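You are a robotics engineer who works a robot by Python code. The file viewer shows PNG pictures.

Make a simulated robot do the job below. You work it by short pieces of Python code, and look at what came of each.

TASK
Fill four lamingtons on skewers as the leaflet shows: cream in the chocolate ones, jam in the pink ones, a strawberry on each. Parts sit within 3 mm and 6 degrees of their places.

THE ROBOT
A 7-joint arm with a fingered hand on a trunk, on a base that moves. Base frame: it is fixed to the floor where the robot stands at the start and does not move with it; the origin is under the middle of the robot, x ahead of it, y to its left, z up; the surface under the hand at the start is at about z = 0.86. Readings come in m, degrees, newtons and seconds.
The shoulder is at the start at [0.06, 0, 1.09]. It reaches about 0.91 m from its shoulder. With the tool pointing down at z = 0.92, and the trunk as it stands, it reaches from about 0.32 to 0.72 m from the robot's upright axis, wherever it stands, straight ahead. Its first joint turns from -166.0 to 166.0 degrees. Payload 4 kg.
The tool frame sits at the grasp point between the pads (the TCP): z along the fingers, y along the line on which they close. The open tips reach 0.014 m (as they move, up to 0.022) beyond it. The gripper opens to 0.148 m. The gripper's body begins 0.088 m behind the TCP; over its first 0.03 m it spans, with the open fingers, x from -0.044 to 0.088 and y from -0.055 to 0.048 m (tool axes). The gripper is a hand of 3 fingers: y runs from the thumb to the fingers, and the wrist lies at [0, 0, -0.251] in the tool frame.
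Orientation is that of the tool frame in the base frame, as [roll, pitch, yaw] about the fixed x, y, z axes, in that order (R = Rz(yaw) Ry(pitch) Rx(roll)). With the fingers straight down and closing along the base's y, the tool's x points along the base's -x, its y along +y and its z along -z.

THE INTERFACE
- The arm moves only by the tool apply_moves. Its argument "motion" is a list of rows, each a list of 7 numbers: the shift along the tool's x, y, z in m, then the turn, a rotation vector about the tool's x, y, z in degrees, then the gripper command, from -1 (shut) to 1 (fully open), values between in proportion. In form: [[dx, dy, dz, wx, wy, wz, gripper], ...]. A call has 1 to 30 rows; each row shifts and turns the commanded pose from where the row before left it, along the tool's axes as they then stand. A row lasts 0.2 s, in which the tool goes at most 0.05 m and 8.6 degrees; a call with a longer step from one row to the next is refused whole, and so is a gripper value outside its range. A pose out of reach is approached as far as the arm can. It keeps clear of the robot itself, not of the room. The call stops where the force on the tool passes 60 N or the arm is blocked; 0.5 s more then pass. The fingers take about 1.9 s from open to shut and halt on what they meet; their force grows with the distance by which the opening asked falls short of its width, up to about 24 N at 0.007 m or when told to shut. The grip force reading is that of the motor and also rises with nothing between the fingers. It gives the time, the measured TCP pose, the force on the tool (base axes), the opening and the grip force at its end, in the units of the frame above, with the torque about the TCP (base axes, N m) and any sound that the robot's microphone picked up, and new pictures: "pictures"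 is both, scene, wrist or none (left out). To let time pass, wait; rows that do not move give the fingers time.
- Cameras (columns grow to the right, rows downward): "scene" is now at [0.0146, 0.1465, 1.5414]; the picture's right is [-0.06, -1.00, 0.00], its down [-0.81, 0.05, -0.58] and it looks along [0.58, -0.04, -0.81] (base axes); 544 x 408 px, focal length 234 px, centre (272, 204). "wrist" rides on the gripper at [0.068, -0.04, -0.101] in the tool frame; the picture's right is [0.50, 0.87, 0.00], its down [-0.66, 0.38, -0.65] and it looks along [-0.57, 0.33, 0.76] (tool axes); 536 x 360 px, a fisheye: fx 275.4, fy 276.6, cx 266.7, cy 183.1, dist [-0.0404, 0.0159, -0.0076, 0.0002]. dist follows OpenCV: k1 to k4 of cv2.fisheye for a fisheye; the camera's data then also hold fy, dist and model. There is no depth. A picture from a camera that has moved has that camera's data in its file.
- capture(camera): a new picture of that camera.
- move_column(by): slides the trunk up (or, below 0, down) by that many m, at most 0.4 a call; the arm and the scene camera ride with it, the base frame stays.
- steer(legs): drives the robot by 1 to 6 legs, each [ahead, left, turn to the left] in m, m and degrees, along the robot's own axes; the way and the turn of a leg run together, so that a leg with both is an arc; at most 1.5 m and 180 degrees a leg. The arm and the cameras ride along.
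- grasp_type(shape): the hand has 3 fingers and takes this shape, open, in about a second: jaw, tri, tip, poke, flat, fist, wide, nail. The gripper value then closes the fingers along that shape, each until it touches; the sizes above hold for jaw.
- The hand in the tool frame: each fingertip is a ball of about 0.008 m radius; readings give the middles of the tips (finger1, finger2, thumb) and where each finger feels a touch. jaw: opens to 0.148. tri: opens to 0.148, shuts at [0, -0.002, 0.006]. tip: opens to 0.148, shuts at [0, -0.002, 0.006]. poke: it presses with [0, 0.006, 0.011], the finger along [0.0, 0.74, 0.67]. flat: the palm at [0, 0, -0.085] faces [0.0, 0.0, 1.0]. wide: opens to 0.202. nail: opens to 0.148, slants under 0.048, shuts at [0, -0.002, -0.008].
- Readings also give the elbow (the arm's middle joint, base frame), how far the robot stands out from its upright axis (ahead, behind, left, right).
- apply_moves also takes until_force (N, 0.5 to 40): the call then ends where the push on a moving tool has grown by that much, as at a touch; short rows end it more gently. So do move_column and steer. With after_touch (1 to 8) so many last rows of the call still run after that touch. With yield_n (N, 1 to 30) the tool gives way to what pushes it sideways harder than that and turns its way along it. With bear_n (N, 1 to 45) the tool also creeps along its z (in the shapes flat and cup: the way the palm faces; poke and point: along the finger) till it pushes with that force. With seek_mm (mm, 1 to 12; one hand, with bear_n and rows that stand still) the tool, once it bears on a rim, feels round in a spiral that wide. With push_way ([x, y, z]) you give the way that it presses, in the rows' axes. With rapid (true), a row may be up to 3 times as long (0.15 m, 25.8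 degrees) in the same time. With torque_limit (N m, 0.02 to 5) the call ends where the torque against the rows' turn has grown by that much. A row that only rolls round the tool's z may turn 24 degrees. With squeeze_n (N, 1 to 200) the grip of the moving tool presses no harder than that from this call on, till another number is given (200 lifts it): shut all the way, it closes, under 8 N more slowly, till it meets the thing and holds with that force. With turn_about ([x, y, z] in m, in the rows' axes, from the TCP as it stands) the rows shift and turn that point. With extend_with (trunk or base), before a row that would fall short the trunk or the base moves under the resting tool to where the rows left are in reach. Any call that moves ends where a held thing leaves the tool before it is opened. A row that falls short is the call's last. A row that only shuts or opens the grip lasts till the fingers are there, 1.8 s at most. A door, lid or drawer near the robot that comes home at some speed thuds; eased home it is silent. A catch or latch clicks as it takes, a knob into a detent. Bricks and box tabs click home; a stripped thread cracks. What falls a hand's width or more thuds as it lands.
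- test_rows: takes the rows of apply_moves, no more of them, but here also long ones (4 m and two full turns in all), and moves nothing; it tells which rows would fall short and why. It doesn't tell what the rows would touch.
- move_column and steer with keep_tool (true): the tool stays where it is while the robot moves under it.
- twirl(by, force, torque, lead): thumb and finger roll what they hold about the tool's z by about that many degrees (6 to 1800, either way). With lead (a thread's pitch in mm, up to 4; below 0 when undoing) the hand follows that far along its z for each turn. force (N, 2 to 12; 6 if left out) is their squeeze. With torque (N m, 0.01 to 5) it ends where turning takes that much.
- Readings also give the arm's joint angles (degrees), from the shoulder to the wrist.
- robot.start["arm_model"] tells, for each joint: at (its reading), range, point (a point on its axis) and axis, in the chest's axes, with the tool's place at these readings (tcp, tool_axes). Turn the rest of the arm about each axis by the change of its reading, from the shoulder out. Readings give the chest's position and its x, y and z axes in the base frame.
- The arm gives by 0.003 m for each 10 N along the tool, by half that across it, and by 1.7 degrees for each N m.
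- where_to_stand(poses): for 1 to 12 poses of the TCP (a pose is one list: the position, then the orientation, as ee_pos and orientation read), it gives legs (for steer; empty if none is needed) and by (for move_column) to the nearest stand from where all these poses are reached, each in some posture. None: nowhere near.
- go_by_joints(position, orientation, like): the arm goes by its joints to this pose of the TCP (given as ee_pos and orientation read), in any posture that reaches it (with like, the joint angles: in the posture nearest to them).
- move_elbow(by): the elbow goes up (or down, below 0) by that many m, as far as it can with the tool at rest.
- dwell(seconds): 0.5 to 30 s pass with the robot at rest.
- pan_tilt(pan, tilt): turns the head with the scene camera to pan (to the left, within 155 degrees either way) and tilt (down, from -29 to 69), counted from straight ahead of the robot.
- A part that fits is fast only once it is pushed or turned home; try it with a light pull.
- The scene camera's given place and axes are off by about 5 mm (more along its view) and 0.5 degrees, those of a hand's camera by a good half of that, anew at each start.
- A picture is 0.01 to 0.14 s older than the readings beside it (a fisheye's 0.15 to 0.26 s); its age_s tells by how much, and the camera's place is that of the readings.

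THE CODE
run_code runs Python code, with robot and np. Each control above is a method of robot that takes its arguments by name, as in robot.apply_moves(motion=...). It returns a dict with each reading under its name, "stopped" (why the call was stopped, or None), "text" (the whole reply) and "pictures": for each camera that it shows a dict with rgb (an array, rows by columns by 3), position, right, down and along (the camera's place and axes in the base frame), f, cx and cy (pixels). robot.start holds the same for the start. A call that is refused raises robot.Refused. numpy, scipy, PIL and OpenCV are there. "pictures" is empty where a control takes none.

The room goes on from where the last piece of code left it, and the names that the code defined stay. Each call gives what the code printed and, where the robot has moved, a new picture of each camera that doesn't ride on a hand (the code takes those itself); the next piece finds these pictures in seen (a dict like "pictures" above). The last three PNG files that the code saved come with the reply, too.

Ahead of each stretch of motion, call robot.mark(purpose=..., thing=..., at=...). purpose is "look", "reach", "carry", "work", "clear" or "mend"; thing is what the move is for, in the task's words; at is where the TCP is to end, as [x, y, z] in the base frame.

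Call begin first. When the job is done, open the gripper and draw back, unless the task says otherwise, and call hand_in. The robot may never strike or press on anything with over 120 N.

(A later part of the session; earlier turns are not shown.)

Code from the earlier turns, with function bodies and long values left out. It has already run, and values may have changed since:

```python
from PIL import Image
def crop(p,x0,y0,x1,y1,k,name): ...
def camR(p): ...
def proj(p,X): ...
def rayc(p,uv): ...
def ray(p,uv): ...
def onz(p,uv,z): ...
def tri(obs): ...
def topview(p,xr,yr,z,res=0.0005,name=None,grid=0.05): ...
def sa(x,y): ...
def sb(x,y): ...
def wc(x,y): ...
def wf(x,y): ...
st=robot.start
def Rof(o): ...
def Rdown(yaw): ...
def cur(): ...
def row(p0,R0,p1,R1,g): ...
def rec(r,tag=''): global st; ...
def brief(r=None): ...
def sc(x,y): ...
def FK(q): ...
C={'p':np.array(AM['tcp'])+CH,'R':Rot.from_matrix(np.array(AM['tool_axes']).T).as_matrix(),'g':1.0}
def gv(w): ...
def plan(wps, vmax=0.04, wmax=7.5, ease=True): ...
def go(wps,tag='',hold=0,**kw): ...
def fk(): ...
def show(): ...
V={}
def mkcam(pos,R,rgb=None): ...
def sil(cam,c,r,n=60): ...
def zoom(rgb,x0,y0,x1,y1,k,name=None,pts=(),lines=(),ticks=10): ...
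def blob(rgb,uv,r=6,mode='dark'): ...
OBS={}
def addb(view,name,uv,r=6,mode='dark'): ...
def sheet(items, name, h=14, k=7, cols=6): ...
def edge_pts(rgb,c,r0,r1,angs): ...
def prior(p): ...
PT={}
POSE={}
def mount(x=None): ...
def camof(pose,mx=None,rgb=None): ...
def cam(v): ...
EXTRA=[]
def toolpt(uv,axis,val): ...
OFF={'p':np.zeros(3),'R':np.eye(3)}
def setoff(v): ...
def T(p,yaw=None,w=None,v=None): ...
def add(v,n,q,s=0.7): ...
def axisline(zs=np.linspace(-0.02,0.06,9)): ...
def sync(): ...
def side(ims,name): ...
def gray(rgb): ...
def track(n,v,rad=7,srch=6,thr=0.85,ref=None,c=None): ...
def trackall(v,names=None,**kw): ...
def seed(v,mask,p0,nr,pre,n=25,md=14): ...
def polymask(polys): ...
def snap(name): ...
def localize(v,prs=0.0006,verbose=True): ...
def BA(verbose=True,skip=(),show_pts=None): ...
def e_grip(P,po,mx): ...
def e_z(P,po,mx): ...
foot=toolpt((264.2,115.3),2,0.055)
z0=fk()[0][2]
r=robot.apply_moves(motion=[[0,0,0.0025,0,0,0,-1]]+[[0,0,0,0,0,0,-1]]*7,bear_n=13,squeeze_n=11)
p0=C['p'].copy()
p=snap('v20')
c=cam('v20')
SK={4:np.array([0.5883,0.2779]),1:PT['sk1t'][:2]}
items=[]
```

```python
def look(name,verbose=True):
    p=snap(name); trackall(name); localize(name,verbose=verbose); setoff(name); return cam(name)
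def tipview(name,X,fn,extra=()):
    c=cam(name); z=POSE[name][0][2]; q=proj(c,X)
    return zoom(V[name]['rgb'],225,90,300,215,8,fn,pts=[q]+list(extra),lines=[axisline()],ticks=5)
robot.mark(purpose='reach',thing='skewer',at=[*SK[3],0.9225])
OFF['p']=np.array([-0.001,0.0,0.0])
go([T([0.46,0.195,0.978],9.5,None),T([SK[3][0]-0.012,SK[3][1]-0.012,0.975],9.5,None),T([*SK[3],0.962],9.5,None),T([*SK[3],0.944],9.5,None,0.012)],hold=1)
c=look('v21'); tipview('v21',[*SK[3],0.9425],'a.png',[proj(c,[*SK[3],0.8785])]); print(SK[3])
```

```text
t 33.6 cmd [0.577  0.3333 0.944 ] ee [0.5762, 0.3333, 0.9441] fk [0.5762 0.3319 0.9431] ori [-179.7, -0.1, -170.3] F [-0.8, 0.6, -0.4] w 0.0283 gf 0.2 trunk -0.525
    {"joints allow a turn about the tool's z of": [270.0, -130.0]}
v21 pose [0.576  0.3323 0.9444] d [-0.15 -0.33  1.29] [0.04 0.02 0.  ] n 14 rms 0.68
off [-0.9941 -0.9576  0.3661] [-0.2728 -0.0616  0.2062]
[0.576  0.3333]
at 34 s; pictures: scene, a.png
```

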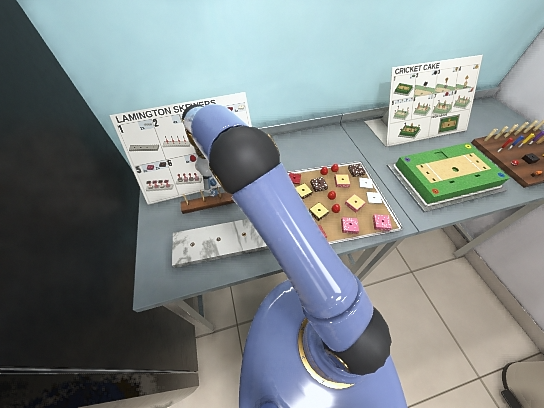

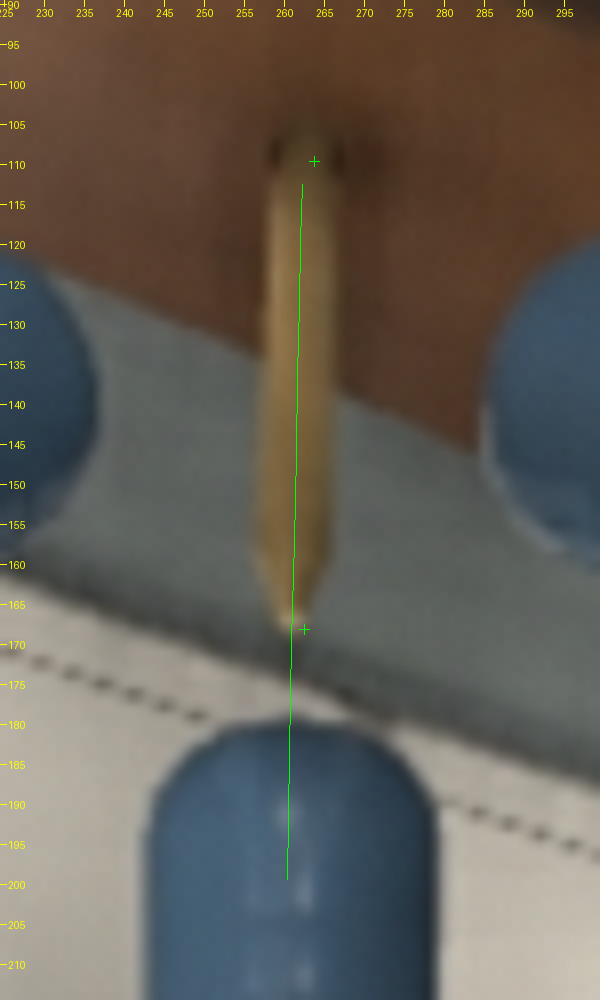

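```python
def findtip(rgb,q,du=9,dv=12):
    # lowest point of the yellowish skewer near q
    u0,v0=int(round(q[0])),int(round(q[1])); A=rgb[v0-dv-14:v0+dv+1,u0-du:u0+du+1].astype(float); y=(A[...,0]-A[...,2])/(A.sum(2)/3+20)
    bg=np.median(y[-4:]); fg=np.percentile(y[:10],85); w=np.clip((y-bg)/(fg-bg),0,1); m=w.max(1)
    i=np.where(m>0.5)[0].max(); vt=i+(m[i]-0.5)/max(m[i]-m[min(i+1,len(m)-1)],1e-3)
    ww=np.clip(w[max(0,i-7):i+1]-0.3,0,None); ut=(ww*np.arange(w.shape[1])).sum()/ww.sum()
    return np.array([u0-du+ut,v0-dv-14+vt])
q=findtip(V['v21']['rgb'],(261,168)); X=onz(cam('v21'),q,0.9425); print(q,X)
def pinch_skewer(X,name):
    go([T([X[0],X[1],0.9228],9.5,None,0.011)],hold=1)
    c=look(name); q=findtip(V[name]['rgb'],proj(c,X)); X2=onz(c,q,0.9425); err=X2[:2]-POSE[name][0][:2]; print('tip',q,X2,'err mm',err*1e3)
    ims=[tipview(name,X2,None)]
    if np.linalg.norm(err)>0.0018: ims[0].save('a.png'); return False
    go([(C['p']+[err[0]*0.7,err[1]*0.7,0],None,None),(C['p']+[err[0]*0.7,err[1]*0.7,0],None,-1)] if np.linalg.norm(err)>0.001 else [(C['p'],None,-1)],squeeze_n=6)
    go([(C['p'],None,-1)],hold=0) if 'touch' not in st else None
    p=snap(name+'g'); print(st['fingertips']); ims.append(zoom(p['rgb'],225,90,300,215,8,lines=[axisline()],ticks=5)); side(ims,'a.png'); return True
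pinch_skewer(X,'v22')
```

```text
[261.0099 167.0078] [0.5759 0.3323 0.9425]
t 34.4 cmd [0.5769 0.3332 0.9224] ee [0.5738, 0.3329, 0.9221] fk [0.5753 0.3321 0.9228] ori [-179.7, -0.1, -170.3] F [0.5, -0.2, -0.9] w 0.0283 gf 0.1 trunk -0.525
    {"joints allow a turn about the tool's z of": [270.0, -140.0]}
v22 pose [0.5746 0.3323 0.9241] d [ 0.46 -0.17  1.61] [ 0.03 -0.01  0.01] n 10 rms 0.27
off [-2.3399 -0.9078  1.643 ] [-0.5049 -0.12    0.3428]
tip [258.3912 199.8639] [0.5765 0.3328 0.9425] err mm [1.9296 0.5341]
at 34 s; pictures: scene, a.png
```

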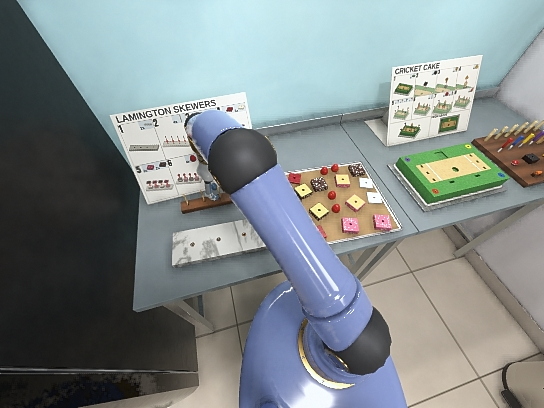

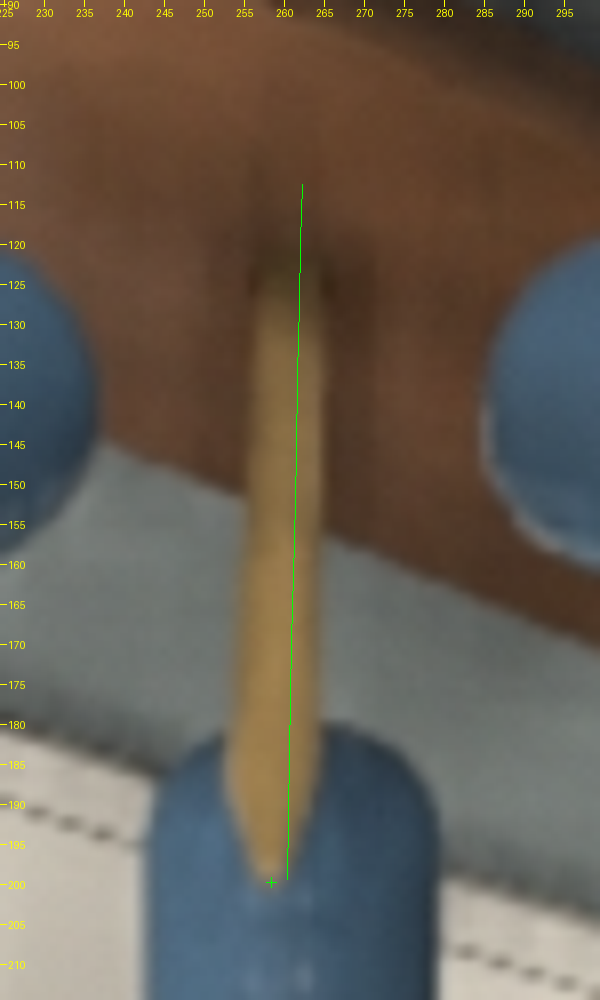

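```python
p0=C['p']+[0.0013,0.0002,0]
go([(p0,None,-1),(p0,None,-1)],squeeze_n=6)
p=snap('v22g'); print(st['fingertips']); zoom(p['rgb'],225,90,300,215,8,'a.png',lines=[axisline()],ticks=5)
add('v13','h2',blob(V['v13']['rgb'],wc(812,377),8,'blue'),0.5) if ('v13','h2') not in OBS else None
for n,v in [('h1','v13'),('h2','v13'),('h4','v13')]: print(n,OBS[(v,n)])
EXTRA[:]=[e_grip,e_z,lambda P,po,mx:np.array([(P['h2'][2]-P['h4'][2])/0.0006])]
BA(verbose=True,show_pts=['h1','h2','h3','h4','sk1t','sk4t','rkF','rkN'],skip=('M2','M3'))
```

```text
t 35.3 cmd [0.5782 0.3334 0.9224] ee [0.5751, 0.3324, 0.9223] fk [0.577  0.3324 0.9224] ori [-179.7, -0.1, -170.3] F [-0.1, 0.5, 0.9] w 0.0066 gf 0.0 trunk -0.525
    {"joints allow a turn about the tool's z of": [270.0, -130.0]}
[[0.0115, 0.0061, 0.0067], [-0.0107, 0.0062, 0.0064], [0.0003, -0.0119, 0.0061]]
h1 [442.6644 213.353 ]
h2 [405.7896 187.9361]
h4 [261.6162 103.1962]
mount mm [ 2.7   0.88 -1.01] deg [-0.39  0.3  -0.33] sd [0.6  0.35 1.23] [0.08 0.09 0.09] finger [10.14  2.42  0.21] cost 127.2 619
v0 dpos [-0.37  0.06 -0.05] drot [0.02 0.02 0.03] n 21 rms 0.32 [('rkN', array([ 1.5, -0.2]))]
v1 dpos [0.33 0.16 0.28] drot [ 0.03 -0.02 -0.02] n 18 rms 0.33 [('rkN', array([ 1.5, -0.4]))]
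v10b dpos [-0.02 -0.14 -0.45] drot [-0.02  0.    0.  ] n 15 rms 0.11 []
v11 dpos [-0.28 -0.46 -1.  ] drot [-0.01  0.02 -0.01] n 17 rms 0.13 []
v12 dpos [-0.18 -0.28 -0.67] drot [0.01 0.03 0.  ] n 17 rms 0.22 []
v13 dpos [ 0.64 -0.05  0.67] drot [ 0.02 -0.06 -0.02] n 17 rms 0.18 []
v14 dpos [-0.03  0.3   0.15] drot [ 0.02 -0.01  0.01] n 13 rms 0.29 []
v2 dpos [ 0.29 -0.18  0.8 ] drot [-0.3   0.18 -0.66] n 31 rms 0.26 []
v20 dpos [-0.14 -0.22 -0.07] drot [-0.02  0.    0.01] n 16 rms 0.22 []
v21 dpos [-0.35 -0.02  0.85] drot [0.03 0.   0.  ] n 14 rms 0.41 [('rkN', array([ 1.4, -0.4]))]
v22 dpos [0.26 0.06 1.07] drot [ 0.01 -0.03  0.01] n 10 rms 0.24 []
v3 dpos [-1.   -0.38 -1.19] drot [-0.08  0.1   0.03] n 33 rms 0.15 []
v4 dpos [-0.8  0.5 -0.5] drot [-0.05 -0.04 -0.  ] n 18 rms 0.24 []
v5 dpos [0.51 0.7  0.8 ] drot [ 0.01 -0.02  0.04] n 16 rms 0.11 []
v8 dpos [ 0.08 -0.56 -0.31] drot [ 0.01 -0.02 -0.05] n 30 rms 0.11 []
v9 dpos [ 0.08  0.4  -0.74] drot [-0.03  0.03  0.01] n 18 rms 0.15 []
h1 [0.3965 0.4045 0.8808] [0.6 0.7 1.4]
h2 [0.4101 0.3258 0.8808] [0.6 1.  1.5]
h3 [0.4237 0.2471 0.8809] [0.7 0.8 1.5]
h4 [0.4373 0.1684 0.8808] [0.6 0.5 1.4]
rkF [0.6137 0.2575 0.8775] [0.6 0.5 1.4]
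rkN [0.5734 0.248  0.8638] [0.6 0.5 1.6]
sk1t [0.5512 0.4442 0.942 ] [0.7 2.4 1.5]
sk4t [0.5884 0.2781 0.942 ] [0.8 0.7 1.4]
extra [array([0.5, 1.1]), array([ 0.4, -0. ,  0.3, -0.1, -0.1,  0.2,  0.3,  0. , -0.1]), array([-0.1])]
at 35 s; pictures: scene, a.png
```

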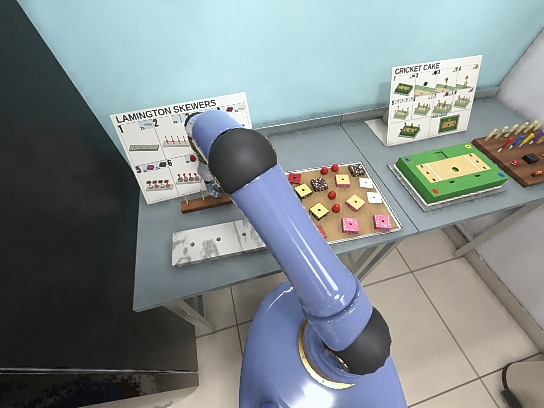

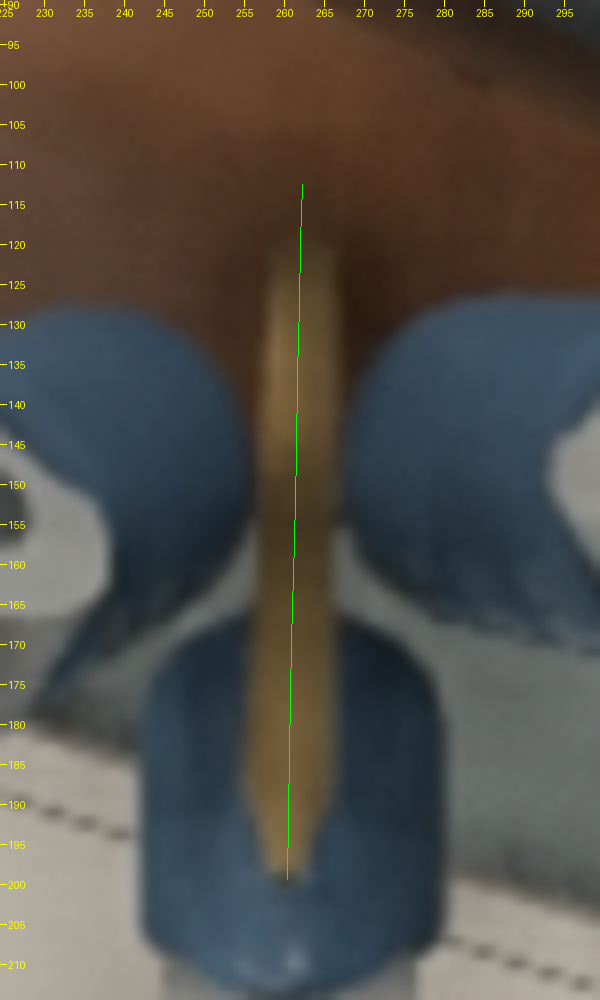

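```python
go([(C['p'],None,-1)],hold=2)
H={k:PT['h%d'%k].copy() for k in (1,2,3,4)}; ZS=0.8812
def carry_skewer(k,name):
    robot.mark(purpose='carry',thing='skewer',at=[H[k][0],H[k][1],0.9235])
    p0=C['p'].copy(); OFF['p']=np.array([0.0003,-0.0003,0.0]); OFF['R']=np.eye(3); d=np.append(H[k][:2]-p0[:2],0); d/=np.linalg.norm(d); h=np.array([H[k][0],H[k][1],0])
    r=go([(p0+[0,0,0.008],None,None,0.008),(p0+[0,0,0.036],None,None,0.014),(p0+0.012*d+[0,0,0.044],None,None),T(h-0.015*d+[0,0,0.966],9.5,None,0.035),T(h+[0,0,0.958],9.5,None,0.017),T(h+[0,0,0.947],9.5,None,0.011)],hold=1)
    if r['stopped']: sync()
    c=look(name); zoom(V[name]['rgb'],230,85,295,210,8,'a.png',pts=[proj(c,H[k])],lines=[axisline()],ticks=5)
if len(st.get('touch',[]))==3 and all(t is not None for t in st['touch']): carry_skewer(3,'v23')
```

```text
t 36.2 cmd [0.5782 0.3334 0.9224] ee [0.575, 0.3325, 0.9223] fk [0.577  0.3324 0.9224] ori [-179.7, -0.1, -170.3] F [-0.8, -0.5, 0.1] w 0.0009 gf 6.0 trunk -0.525
    {'mean force': [-0.27, 0.34, 0.42], 'touch': [[0.0015, -0.0003, 0.0079], [-0.0021, 0.0009, 0.0059], [0.0001, -0.0033, 0.0062]], "joints allow a turn about the tool's z of": [270.0, -130.0]}
t 38.8 cmd [0.4234 0.2474 0.947 ] ee [0.4209, 0.2474, 0.9474] fk [0.4226 0.2467 0.9465] ori [-179.7, -0.1, -170.3] F [-0.6, -0.6, -0.9] w 0.0012 gf 6.1 trunk -0.525
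    {'touch': [[0.0018, -0.001, 0.0052], [-0.0025, 0.0009, 0.0058], [0.0001, -0.003, 0.006]], "joints allow a turn about the tool's z of": [290.0, -110.0]}
v23 pose [0.4217 0.2463 0.9481] d [ 0.1  -0.78  1.12] [ 0.01 -0.04 -0.01] n 7 rms 0.24
off [-1.6959 -1.0649  1.0505] [-0.2285 -0.1342  0.186 ]
at 39 s; pictures: scene, a.png
```

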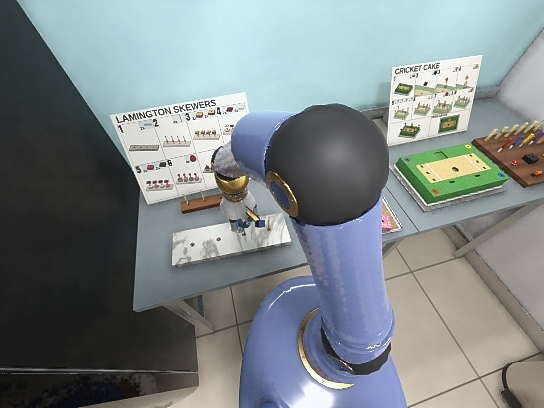

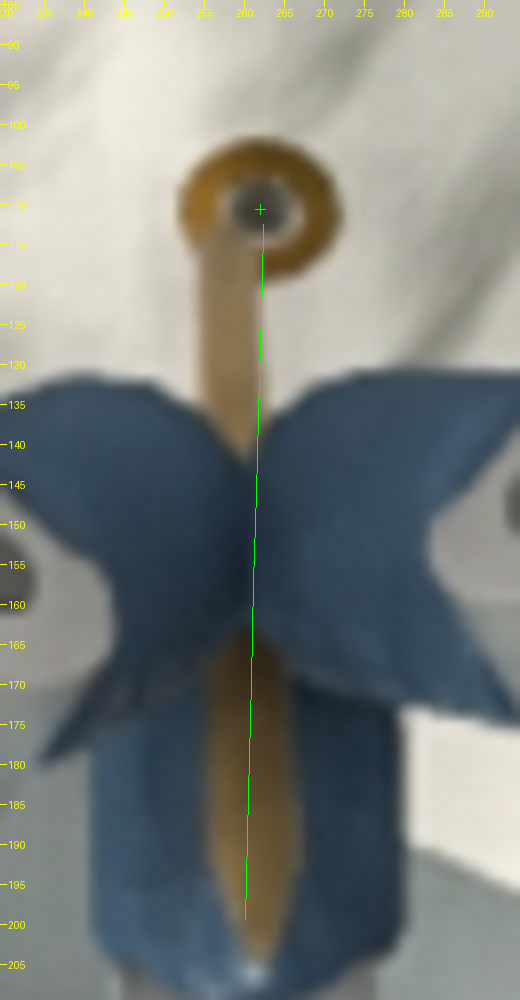

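```python
def foot_to_mouth(k,fuv,name,zf=0.055):
    global foot
    foot=toolpt(fuv,2,zf); print('foot',foot)
    tgt=np.array([H[k][0],H[k][1],ZS+0.0018])-Rdown(9.5)@foot
    go([T(tgt,None,None,0.005)],hold=1)
    c=look(name); zoom(V[name]['rgb'],235,85,295,145,14,'a.png',pts=[proj(c,H[k]),fuv],ticks=5)
    po=POSE[name]; print('foot world',po[0]+po[1]@foot,H[k])
foot_to_mouth(3,(257.8,115.3),'v24',0.0545)
```

```text
foot [-0.0007 -0.0029  0.0545]
t 39.7 cmd [0.4242 0.2509 0.9364] ee [0.4226, 0.2515, 0.9356] fk [0.4231 0.2506 0.9361] ori [-179.7, -0.1, -170.3] F [0.9, 0.0, 0.0] w 0.0012 gf 6.1 trunk -0.525
    {'touch': [[0.0021, 0.0002, 0.0062], [-0.0034, 0.0015, 0.0055], [-0.0002, -0.003, 0.006]], "joints allow a turn about the tool's z of": [290.0, -110.0]}
v24 pose [0.4227 0.2499 0.9374] d [ 0.09 -1.19  1.56] [ 0.02 -0.01 -0.05] n 7 rms 0.39
off [-1.4912 -1.0396  0.9939] [-0.2535 -0.0779  0.1831]
foot world [0.424  0.2469 0.883 ] [0.4237 0.2471 0.8809]
at 40 s; pictures: scene, a.png
```

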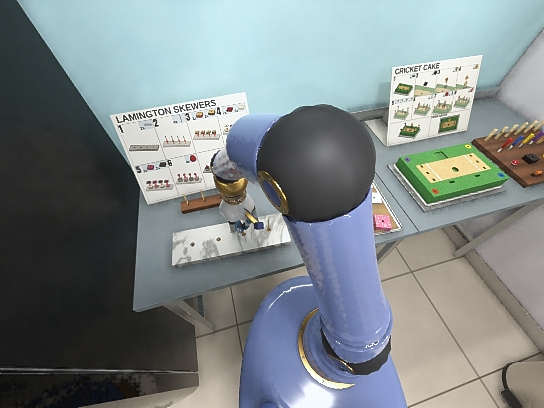

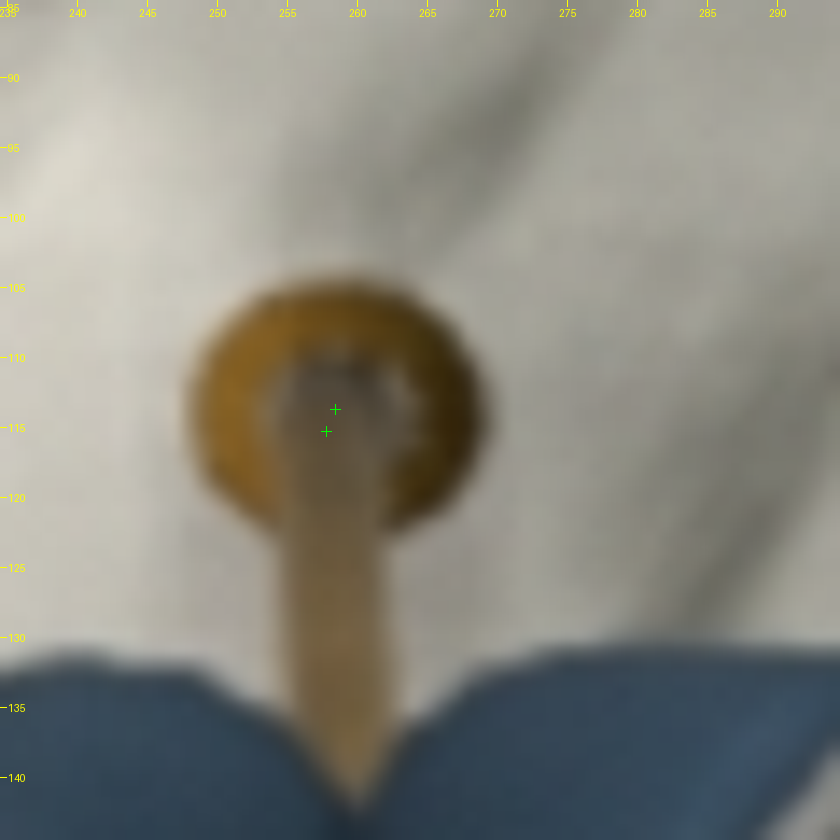

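```python
def insert_skewer(k,name):
    robot.mark(purpose='work',thing='skewer',at=[H[k][0],H[k][1],0.923])
    g=np.mean([t for t in st['touch'] if t is not None],0)*[0.6,0.6,0]; end=np.array([H[k][0],H[k][1],0])-Rdown(9.5)@g
    p0=C['p'].copy(); e1=T(end+[0,0,0.926])[0]
    r=go([(p0+[0,0,-0.006],None,None,0.003),(e1,None,None,0.003),(e1+[0,0,-0.009],None,None,0.002)],until_force=3)
    if r['stopped']: C['p'][2]=fk()[0][2]-0.0015
    c=look(name); zoom(V[name]['rgb'],230,85,295,215,8,'a.png',pts=[proj(c,H[k]),proj(c,[H[k][0],H[k][1],0.943])],lines=[axisline()],ticks=5)
insert_skewer(3,'v25')
```

```text
t 41.9 cmd [0.4249 0.2483 0.916 ] ee [0.4233, 0.2477, 0.9221] fk [0.424  0.2474 0.9236] ori [-179.7, -0.1, -170.3] F [-0.1, 0.2, 1.3] w 0.0017 gf 6.0 trunk -0.526
    {'stopped': "stopped in row 9: the force on the tool changed by as much as was asked; the commanded pose now lies on the row's line, as far along as the tool got", 'touch': [[0.0002, -0.0002, 0.006], [-0.0035, 0.0011, 0.006], [0.0, -0.0029, 0.0047]], "joints allow a turn about the tool's z of": [290.0, -160.0], 'stopped in row 9': "the force on the tool changed by as much as was asked; the commanded pose now lies on the row's line, as far along as the tool got"}
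v25 pose [0.4231 0.2471 0.9226] d [-0.27 -0.13 -0.33] [-0.01  0.    0.03] n 6 rms 0.15
off [-1.8209 -1.2689  0.5425] [-0.2474 -0.0663  0.2139]
at 42 s; pictures: scene, a.png
```

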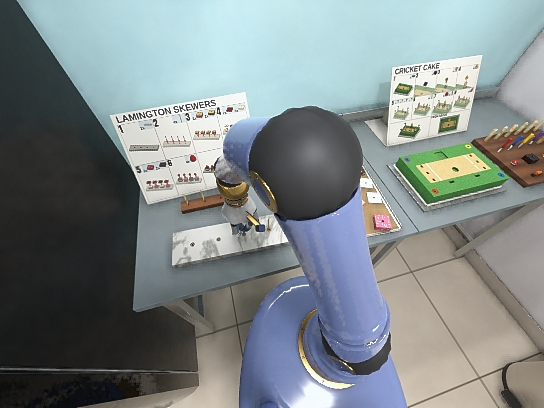

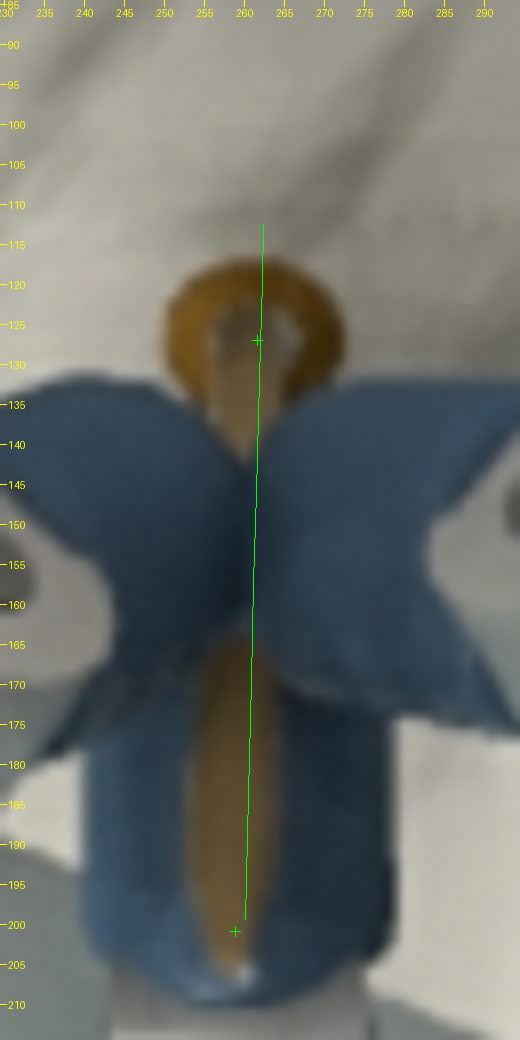

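```python
z0=fk()[0][2]
r=robot.apply_moves(motion=[[0,0,0,0,0,0,-1]]*4,bear_n=5); rec(r,'press'); show(); print(fk()[0][2]-z0)
p=snap('v26'); print(findtip(V['v25']['rgb'],(258,204),dv=6),findtip(p['rgb'],(258,204),dv=6))
C['p'][2]=fk()[0][2]-0.003
def release_skewer(k,name):
    robot.mark(purpose='clear',thing='skewer',at=[H[k][0],H[k][1],0.975])
    p0=C['p'].copy()
    go([(p0+[0,0,0.002],None,gv(0.028)),(p0+[0,0,0.003],None,gv(0.028)),(p0+[0,0,0.006],None,gv(0.028)),([p0[0],p0[1],0.975],None,None,0.02)])
    c=look(name); zoom(V[name]['rgb'],60,0,460,260,3,'b.png',pts=[proj(c,[H[j][0],H[j][1],0.943]) for j in H],ticks=20); return c
c=release_skewer(3,'v27')
sheet([('v27','t%d'%j,proj(c,[H[j][0],H[j][1],0.943])) for j in (3,4)],'a.png',h=12,k=12,cols=2)
```

```text
t 43.0 cmd [0.4249 0.2483 0.9221] ee [0.424, 0.2475, 0.9213] fk [0.4243 0.2465 0.9225] ori [-179.8, 0.0, -170.3] F [-0.2, 0.8, 3.8] w 0.002 gf 5.9 trunk -0.526
    {'mean force': [-0.32, 0.21, 3.12], 'touch': [[0.0017, 0.0, 0.0056], [-0.0027, 0.0016, 0.0057], [-0.0001, -0.0031, 0.005]], "joints allow a turn about the tool's z of": [290.0, -160.0]}
-0.0010373269623226156
[258.2382 205.9281] [257.8163 206.1042]
t 44.6 cmd [0.4249 0.2483 0.975 ] ee [0.4229, 0.247, 0.9764] fk [0.4244 0.2457 0.9769] ori [-179.8, 0.0, -170.3] F [0.1, 0.5, 0.0] w 0.0273 gf 0.0 trunk -0.526
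    {"joints allow a turn about the tool's z of": [300.0, -110.0]}
v27 pose [0.4233 0.2455 0.9765] d [-0.2  -0.62  0.15] [-0.   -0.01 -0.03] n 8 rms 0.14
off [-1.5429 -2.8395  1.5275] [-0.2235 -0.1227  0.1559]
at 45 s; pictures: scene, b.png, a.png
```

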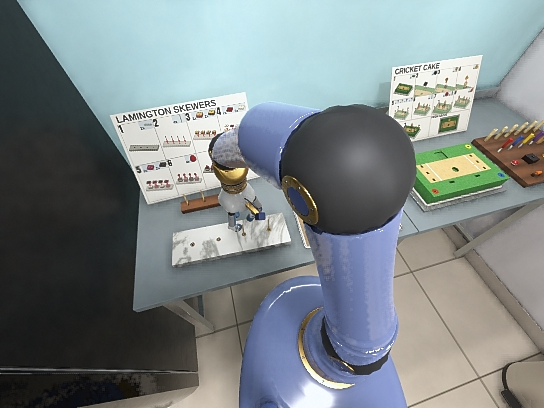

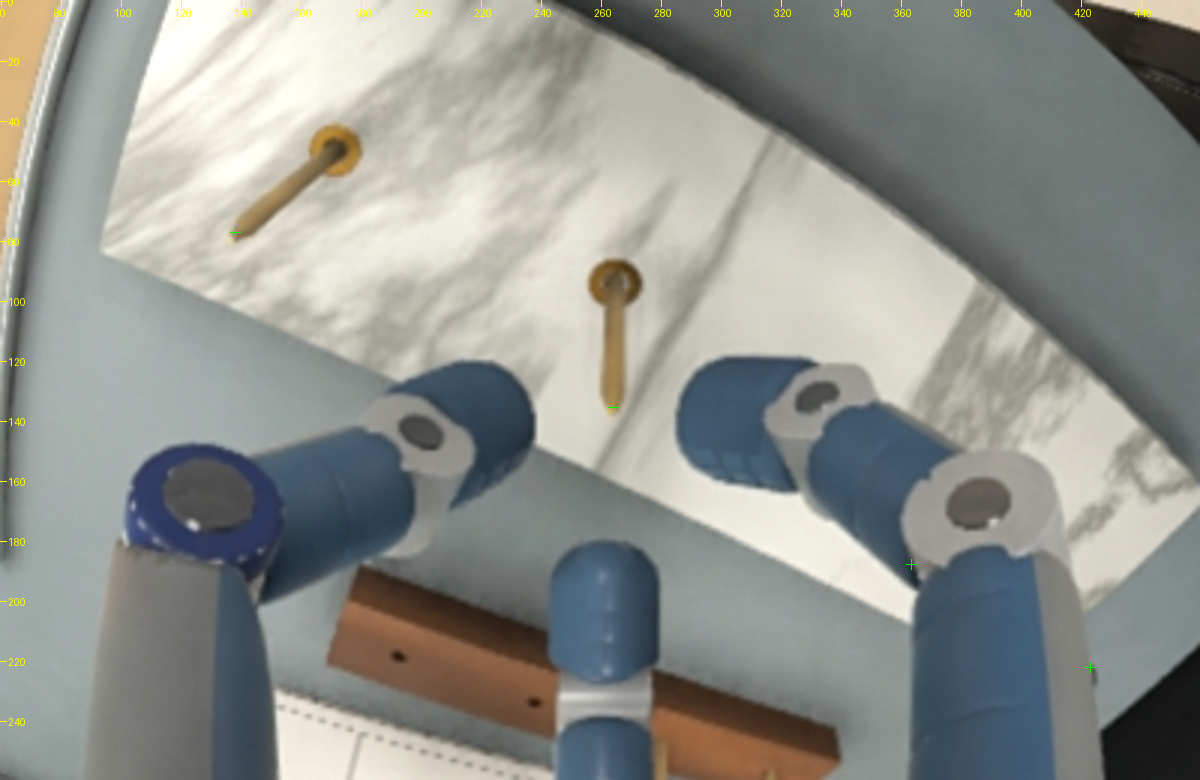

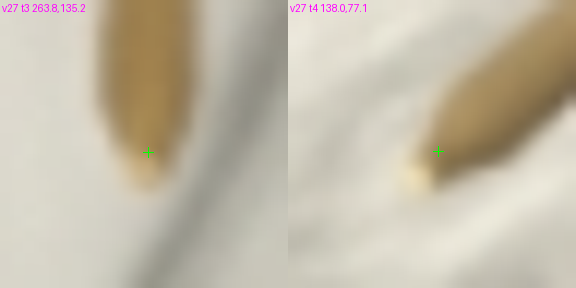

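```python
print(tri([(cam('v27'),(136.3,79.3)),(cam('v20'),(260.3,138.5))]),H[4])
def reach_skewer(k,name):
    robot.mark(purpose='reach',thing='skewer',at=[*SK[k],0.9225])
    s=np.array([*SK[k],0]); p0=C['p']+OFF['p']; d=np.append(SK[k]-p0[:2],0); d/=np.linalg.norm(d)
    OFF['p']=np.array([-0.0018,-0.001,0.0007])
    go([T(p0+0.03*d+[0,0,0.002],None,None),T(s-0.017*d+[0,0,0.975],None,None),T(s+[0,0,0.962],None,None),T(s+[0,0,0.944],None,None,0.012)],hold=1)
    c=look(name); q=findtip(V[name]['rgb'],proj(c,s+[0,0,0.942]))+[0,1]; X=onz(c,q,0.942); print(q,X,SK[k]); tipview(name,X,'b.png'); return X
def pinch_skewer(X,name):
    go([T([X[0],X[1],0.9228],None,None,0.011)],hold=1)
    c=look(name); q=findtip(V[name]['rgb'],proj(c,X)); X2=onz(c,q,0.9425); err=X2[:2]-POSE[name][0][:2]; print('tip',q,X2,'err mm',err*1e3)
    ims=[tipview(name,X2,None)]
    if np.linalg.norm(err)>0.0028: ims[0].save('a.png'); return False
    p0=C['p']+([err[0]*0.7,err[1]*0.7,0] if np.linalg.norm(err)>0.001 else 0)
    go([(p0,None,-1)],hold=6 if np.linalg.norm(err)>0.001 else 2,squeeze_n=5)
    p=snap(name+'g'); print(st['fingertips']); ims.append(zoom(p['rgb'],225,90,300,215,8,lines=[axisline()],ticks=5)); side(ims,'a.png'); return True
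X=reach_skewer(2,'v28')
if np.linalg.norm(X[:2]-SK[2])<0.003: pinch_skewer(X,'v29')
```

```text
(array([0.4377, 0.1686, 0.9454]), [array([-0.014 ,  0.0288]), array([ 0.0137, -0.0276])]) [0.4373 0.1684 0.8808]
t 46.5 cmd [0.5654 0.3897 0.9433] ee [0.5641, 0.3895, 0.9431] fk [0.5647 0.3883 0.9439] ori [-179.7, -0.1, -170.3] F [-0.5, -0.5, 0.2] w 0.0273 gf 0.0 trunk -0.526
    {"joints allow a turn about the tool's z of": [260.0, -130.0]}
v28 pose [0.5638 0.3893 0.9441] d [-0.23  0.49  0.52] [-0.06 -0.05 -0.04] n 19 rms 0.79
off [-1.6291 -0.4224  0.7534] [-0.3461 -0.093   0.1635]
[259.7137 164.9061] [0.5632 0.388  0.942 ] [0.5636 0.3887]
t 47.4 cmd [0.5649 0.3884 0.922 ] ee [0.5633, 0.3871, 0.9226] fk [0.5635 0.3874 0.9239] ori [-179.7, -0.1, -170.3] F [0.7, -0.1, -0.1] w 0.0273 gf 0.1 trunk -0.526
    {"joints allow a turn about the tool's z of": [260.0, -130.0]}
v29 pose [0.5624 0.3874 0.9224] d [-0.63 -0.05 -0.94] [-0.07 -0.01  0.  ] n 18 rms 0.68
off [-2.4437 -0.9985  0.3956] [-0.2935 -0.0414  0.1984]
tip [259.246  200.1444] [0.5629 0.3875 0.9425] err mm [0.4938 0.0357]
t 49.2 cmd [0.5649 0.3884 0.922 ] ee [0.5634, 0.3873, 0.9224] fk [0.5634 0.3876 0.924 ] ori [-179.7, -0.1, -170.3] F [0.3, -0.3, 0.5] w 0.003 gf 4.8 trunk -0.526
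    {'mean force': [-0.13, 0.05, 0.17], 'touch': [[0.0019, 0.001, 0.0047], [-0.0013, 0.001, 0.0051], [-0.0005, -0.0033, 0.006]], "joints allow a turn about the tool's z of": [260.0, -130.0]}
[[0.0068, 0.0042, 0.0055], [-0.0072, 0.0041, 0.005], [-0.0011, -0.0096, 0.0058]]
at 49 s; pictures: scene, b.png, a.png
```

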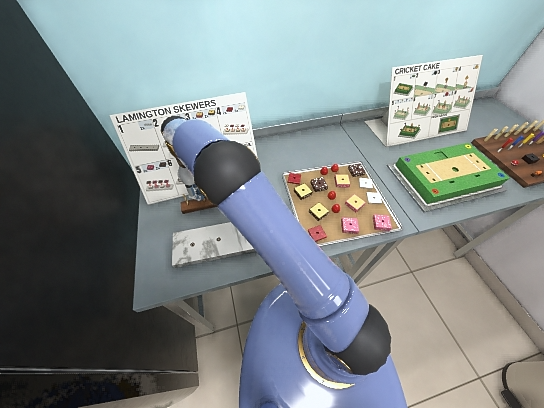

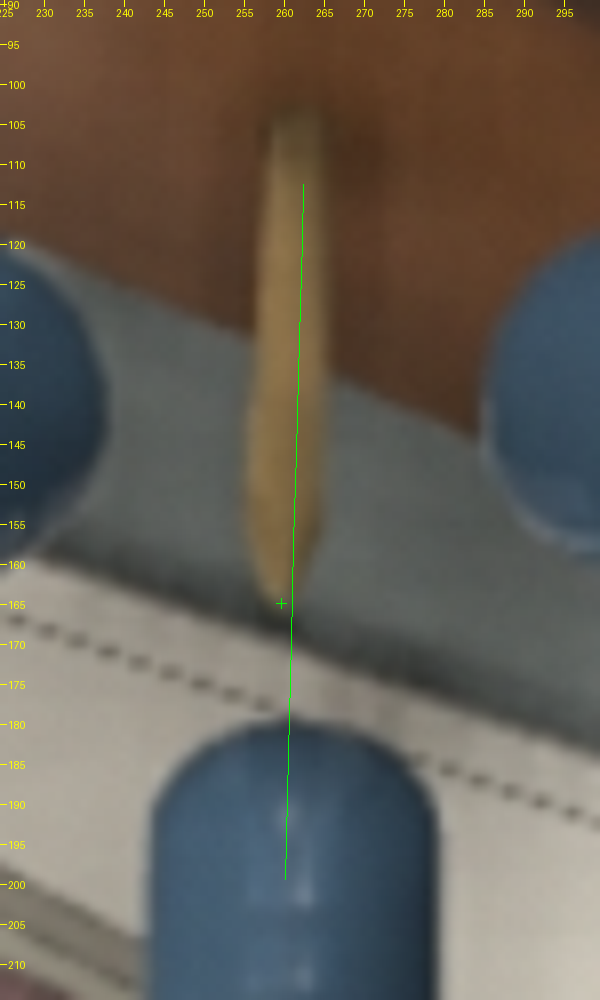

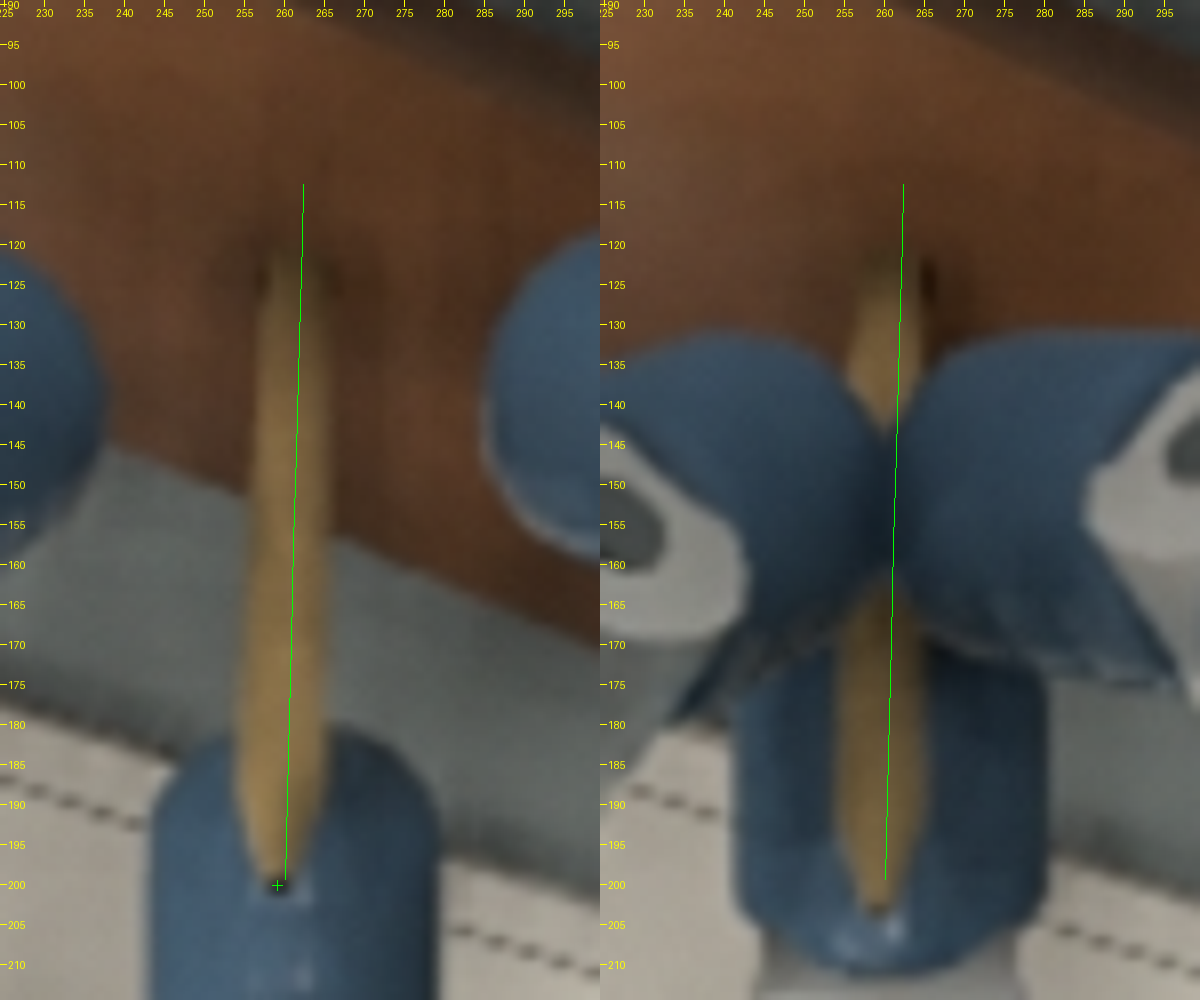

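```python
S2=seen['scene']
def carry_skewer(k,name):
    robot.mark(purpose='carry',thing='skewer',at=[H[k][0],H[k][1],0.9235])
    p0=C['p'].copy(); OFF['p']=np.array([-0.0017,-0.001,0.001]); d=np.append(H[k][:2]-p0[:2],0); d/=np.linalg.norm(d); h=np.array([H[k][0],H[k][1],0])
    r=go([(p0+[0,0,0.008],None,None,0.008),(p0+[0,0,0.036],None,None,0.014),(p0+0.012*d+[0,0,0.044],None,None),T(h-0.015*d+[0,0,0.966],None,None,0.035),T(h+[0,0,0.958],None,None,0.017),T(h+[0,0,0.949],None,None,0.011)],hold=1)
    if r['stopped']: sync()
    c=look(name); zoom(V[name]['rgb'],230,85,295,210,8,'a.png',pts=[proj(c,H[k])],lines=[axisline()],ticks=5)
carry_skewer(2,'v30')
```

```text
t 51.7 cmd [0.4118 0.3268 0.948 ] ee [0.4096, 0.3256, 0.9491] fk [0.4107 0.326  0.9504] ori [-179.7, 0.0, -170.3] F [0.7, -0.6, -0.2] w 0.0026 gf 4.8 trunk -0.526
    {'touch': [[0.0023, 0.0017, 0.0064], [-0.002, 0.0009, 0.0059], [-0.0001, -0.0031, 0.0058]], "joints allow a turn about the tool's z of": [280.0, -170.0]}
v30 pose [0.4101 0.3258 0.9498] d [ 0.33 -0.08  0.04] [ 0.01  0.   -0.01] n 12 rms 0.32
off [-1.707  -1.0114  1.7618] [-0.2182 -0.118   0.2106]
at 52 s; pictures: scene, a.png
```

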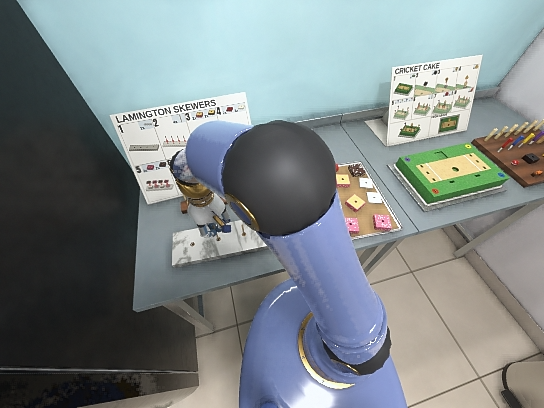

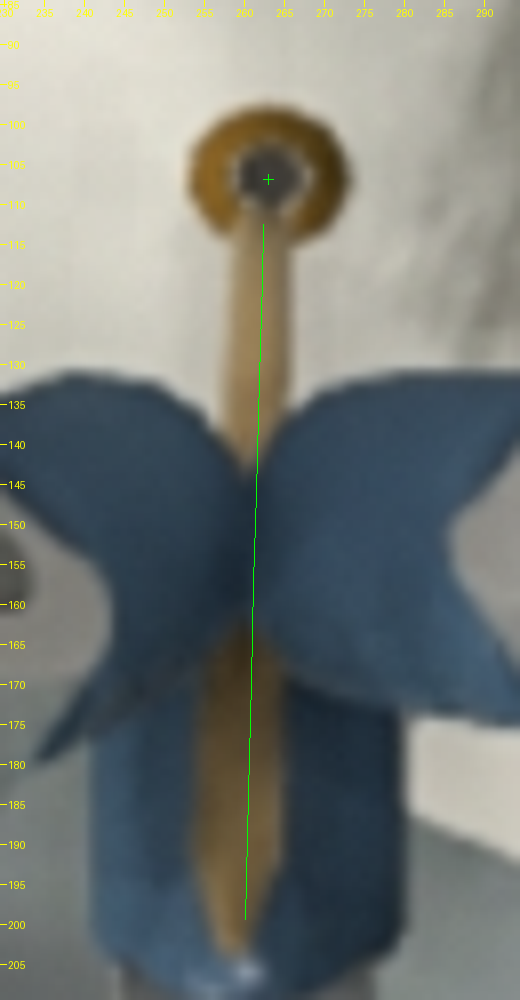

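```python
foot_to_mouth(2,(262.3,113.7),'v31',0.0555)
```

```text
foot [ 0.0012 -0.0008  0.0555]
t 52.7 cmd [0.413  0.3278 0.9367] ee [0.4106, 0.3266, 0.9366] fk [0.4112 0.3265 0.9376] ori [-179.7, -0.1, -170.3] F [0.3, 0.3, 0.1] w 0.0026 gf 4.5 trunk -0.526
    {'touch': [[0.0024, 0.0008, 0.0057], [-0.0018, 0.001, 0.0062], [-0.0004, -0.0026, 0.0062]], "joints allow a turn about the tool's z of": [280.0, -170.0]}
v31 pose [0.4106 0.3268 0.9385] d [0.08 0.08 1.48] [-0.   -0.05  0.01] n 11 rms 0.33
off [-2.3026 -0.9763  1.7749] [-0.2858 -0.052   0.1892]
foot world [0.4096 0.3255 0.883 ] [0.4101 0.3258 0.8808]
at 53 s; pictures: scene, a.png
```

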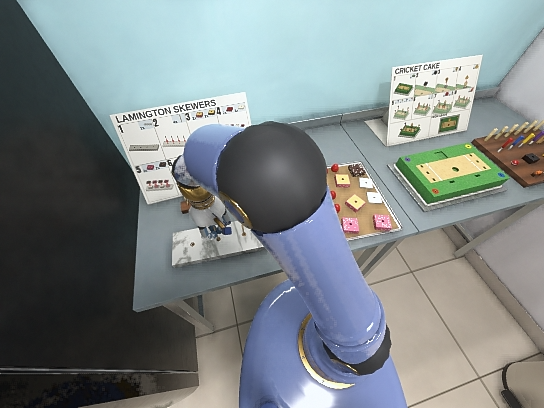

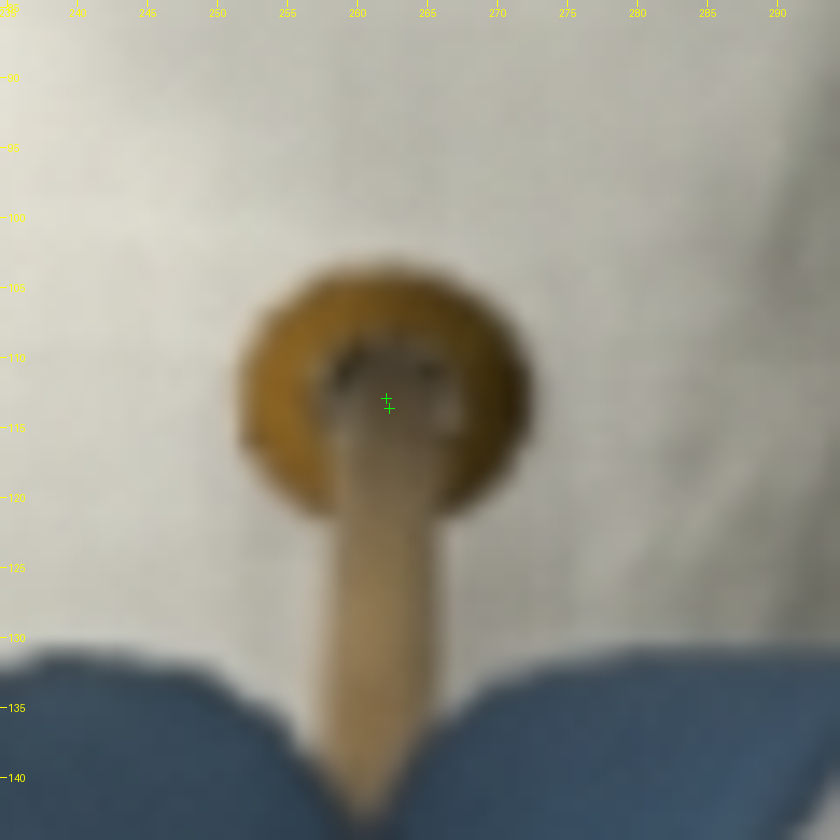

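```python
insert_skewer(2,'v32')
if st['stopped'] and abs(fk()[0][2]-0.9237)<0.002:
    c=release_skewer(2,'v33'); os_=Image.open('b.png'); os_.save('c.png')
    X=reach_skewer(1,'v34')
    if np.linalg.norm(X[:2]-SK[1])<0.003: pinch_skewer(X,'v35')
```

```text
t 54.8 cmd [0.4125 0.3269 0.9152] ee [0.4105, 0.3261, 0.9233] fk [0.4112 0.3255 0.9235] ori [-179.7, -0.1, -170.3] F [-0.6, 0.6, 1.6] w 0.0025 gf 4.8 trunk -0.525
    {'stopped': "stopped in row 8: the force on the tool changed by as much as was asked; the commanded pose now lies on the row's line, as far along as the tool got", 'touch': [[0.0018, 0.0013, 0.0046], [-0.002, 0.0013, 0.0053], [-0.0001, -0.0027, 0.0059]], "joints allow a turn about the tool's z of": [280.0, -170.0], 'stopped in row 8': "the force on the tool changed by as much as was asked; the commanded pose now lies on the row's line, as far along as the tool got"}
v32 pose [0.4101 0.3261 0.9239] d [-0.84  0.39  0.47] [ 0.01  0.07 -0.06] n 11 rms 0.9
off [-2.3535 -0.7787  1.9872] [-0.2648  0.0502  0.14  ]
t 56.4 cmd [0.4125 0.3269 0.975 ] ee [0.4106, 0.3268, 0.977] fk [0.4117 0.3263 0.9761] ori [-179.7, 0.0, -170.3] F [0.3, -0.3, 0.6] w 0.0278 gf 0.1 trunk -0.525
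    {"joints allow a turn about the tool's z of": [280.0, -120.0]}
v33 pose [0.4107 0.3269 0.9763] d [-0.03  0.03 -0.01] [-0.01  0.02 -0.04] n 15 rms 0.54
off [-1.7256 -0.0548  1.3001] [-0.2723 -0.0466  0.1649]
t 58.8 cmd [0.5531 0.4451 0.9433] ee [0.551, 0.4452, 0.9445] fk [0.5522 0.4449 0.9441] ori [-179.7, -0.1, -170.3] F [-0.2, -0.7, -0.4] w 0.0279 gf 0.0 trunk -0.525
    {"joints allow a turn about the tool's z of": [250.0, -120.0]}
v34 pose [0.5518 0.4451 0.9433] d [ 0.15  0.03 -0.57] [0.01 0.01 0.03] n 12 rms 0.4
off [-1.3223 -0.0366  0.0102] [-0.2457 -0.0258  0.1848]
[256.9386 165.595 ] [0.5519 0.4427 0.942 ] [0.5513 0.4441]
t 59.5 cmd [0.5533 0.4427 0.9228] ee [0.552, 0.4426, 0.9232] fk [0.5524 0.4415 0.924 ] ori [-179.7, -0.1, -170.3] F [-0.6, -0.6, 1.1] w 0.0279 gf 0.1 trunk -0.525
    {"joints allow a turn about the tool's z of": [250.0, -120.0]}
v35 pose [0.5516 0.4422 0.9244] d [-0.51  0.1   1.14] [ 0.03  0.02 -0.02] n 11 rms 0.98
off [-1.6886 -0.5227  1.6495] [-0.2459 -0.0172  0.1334]
tip [260.2188 195.8342] [0.5514 0.4422 0.9425] err mm [-0.1892 -0.0707]
t 61.4 cmd [0.5533 0.4427 0.9228] ee [0.5519, 0.4426, 0.9236] fk [0.5517 0.4422 0.924 ] ori [-179.7, -0.1, -170.3] F [0.0, -0.3, -0.5] w 0.0005 gf 5.2 trunk -0.525
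    {'mean force': [-0.15, 0.07, 0.13], 'touch': [[0.0014, 0.0029, 0.0057], [-0.0023, 0.0019, 0.006], [0.0002, -0.0005, 0.0066]], "joints allow a turn about the tool's z of": [250.0, -120.0]}
[[0.0074, 0.0041, 0.0052], [-0.0081, 0.0041, 0.0058], [0.0, -0.0075, 0.006]]
at 61 s; pictures: scene, c.png, b.png, a.png
```

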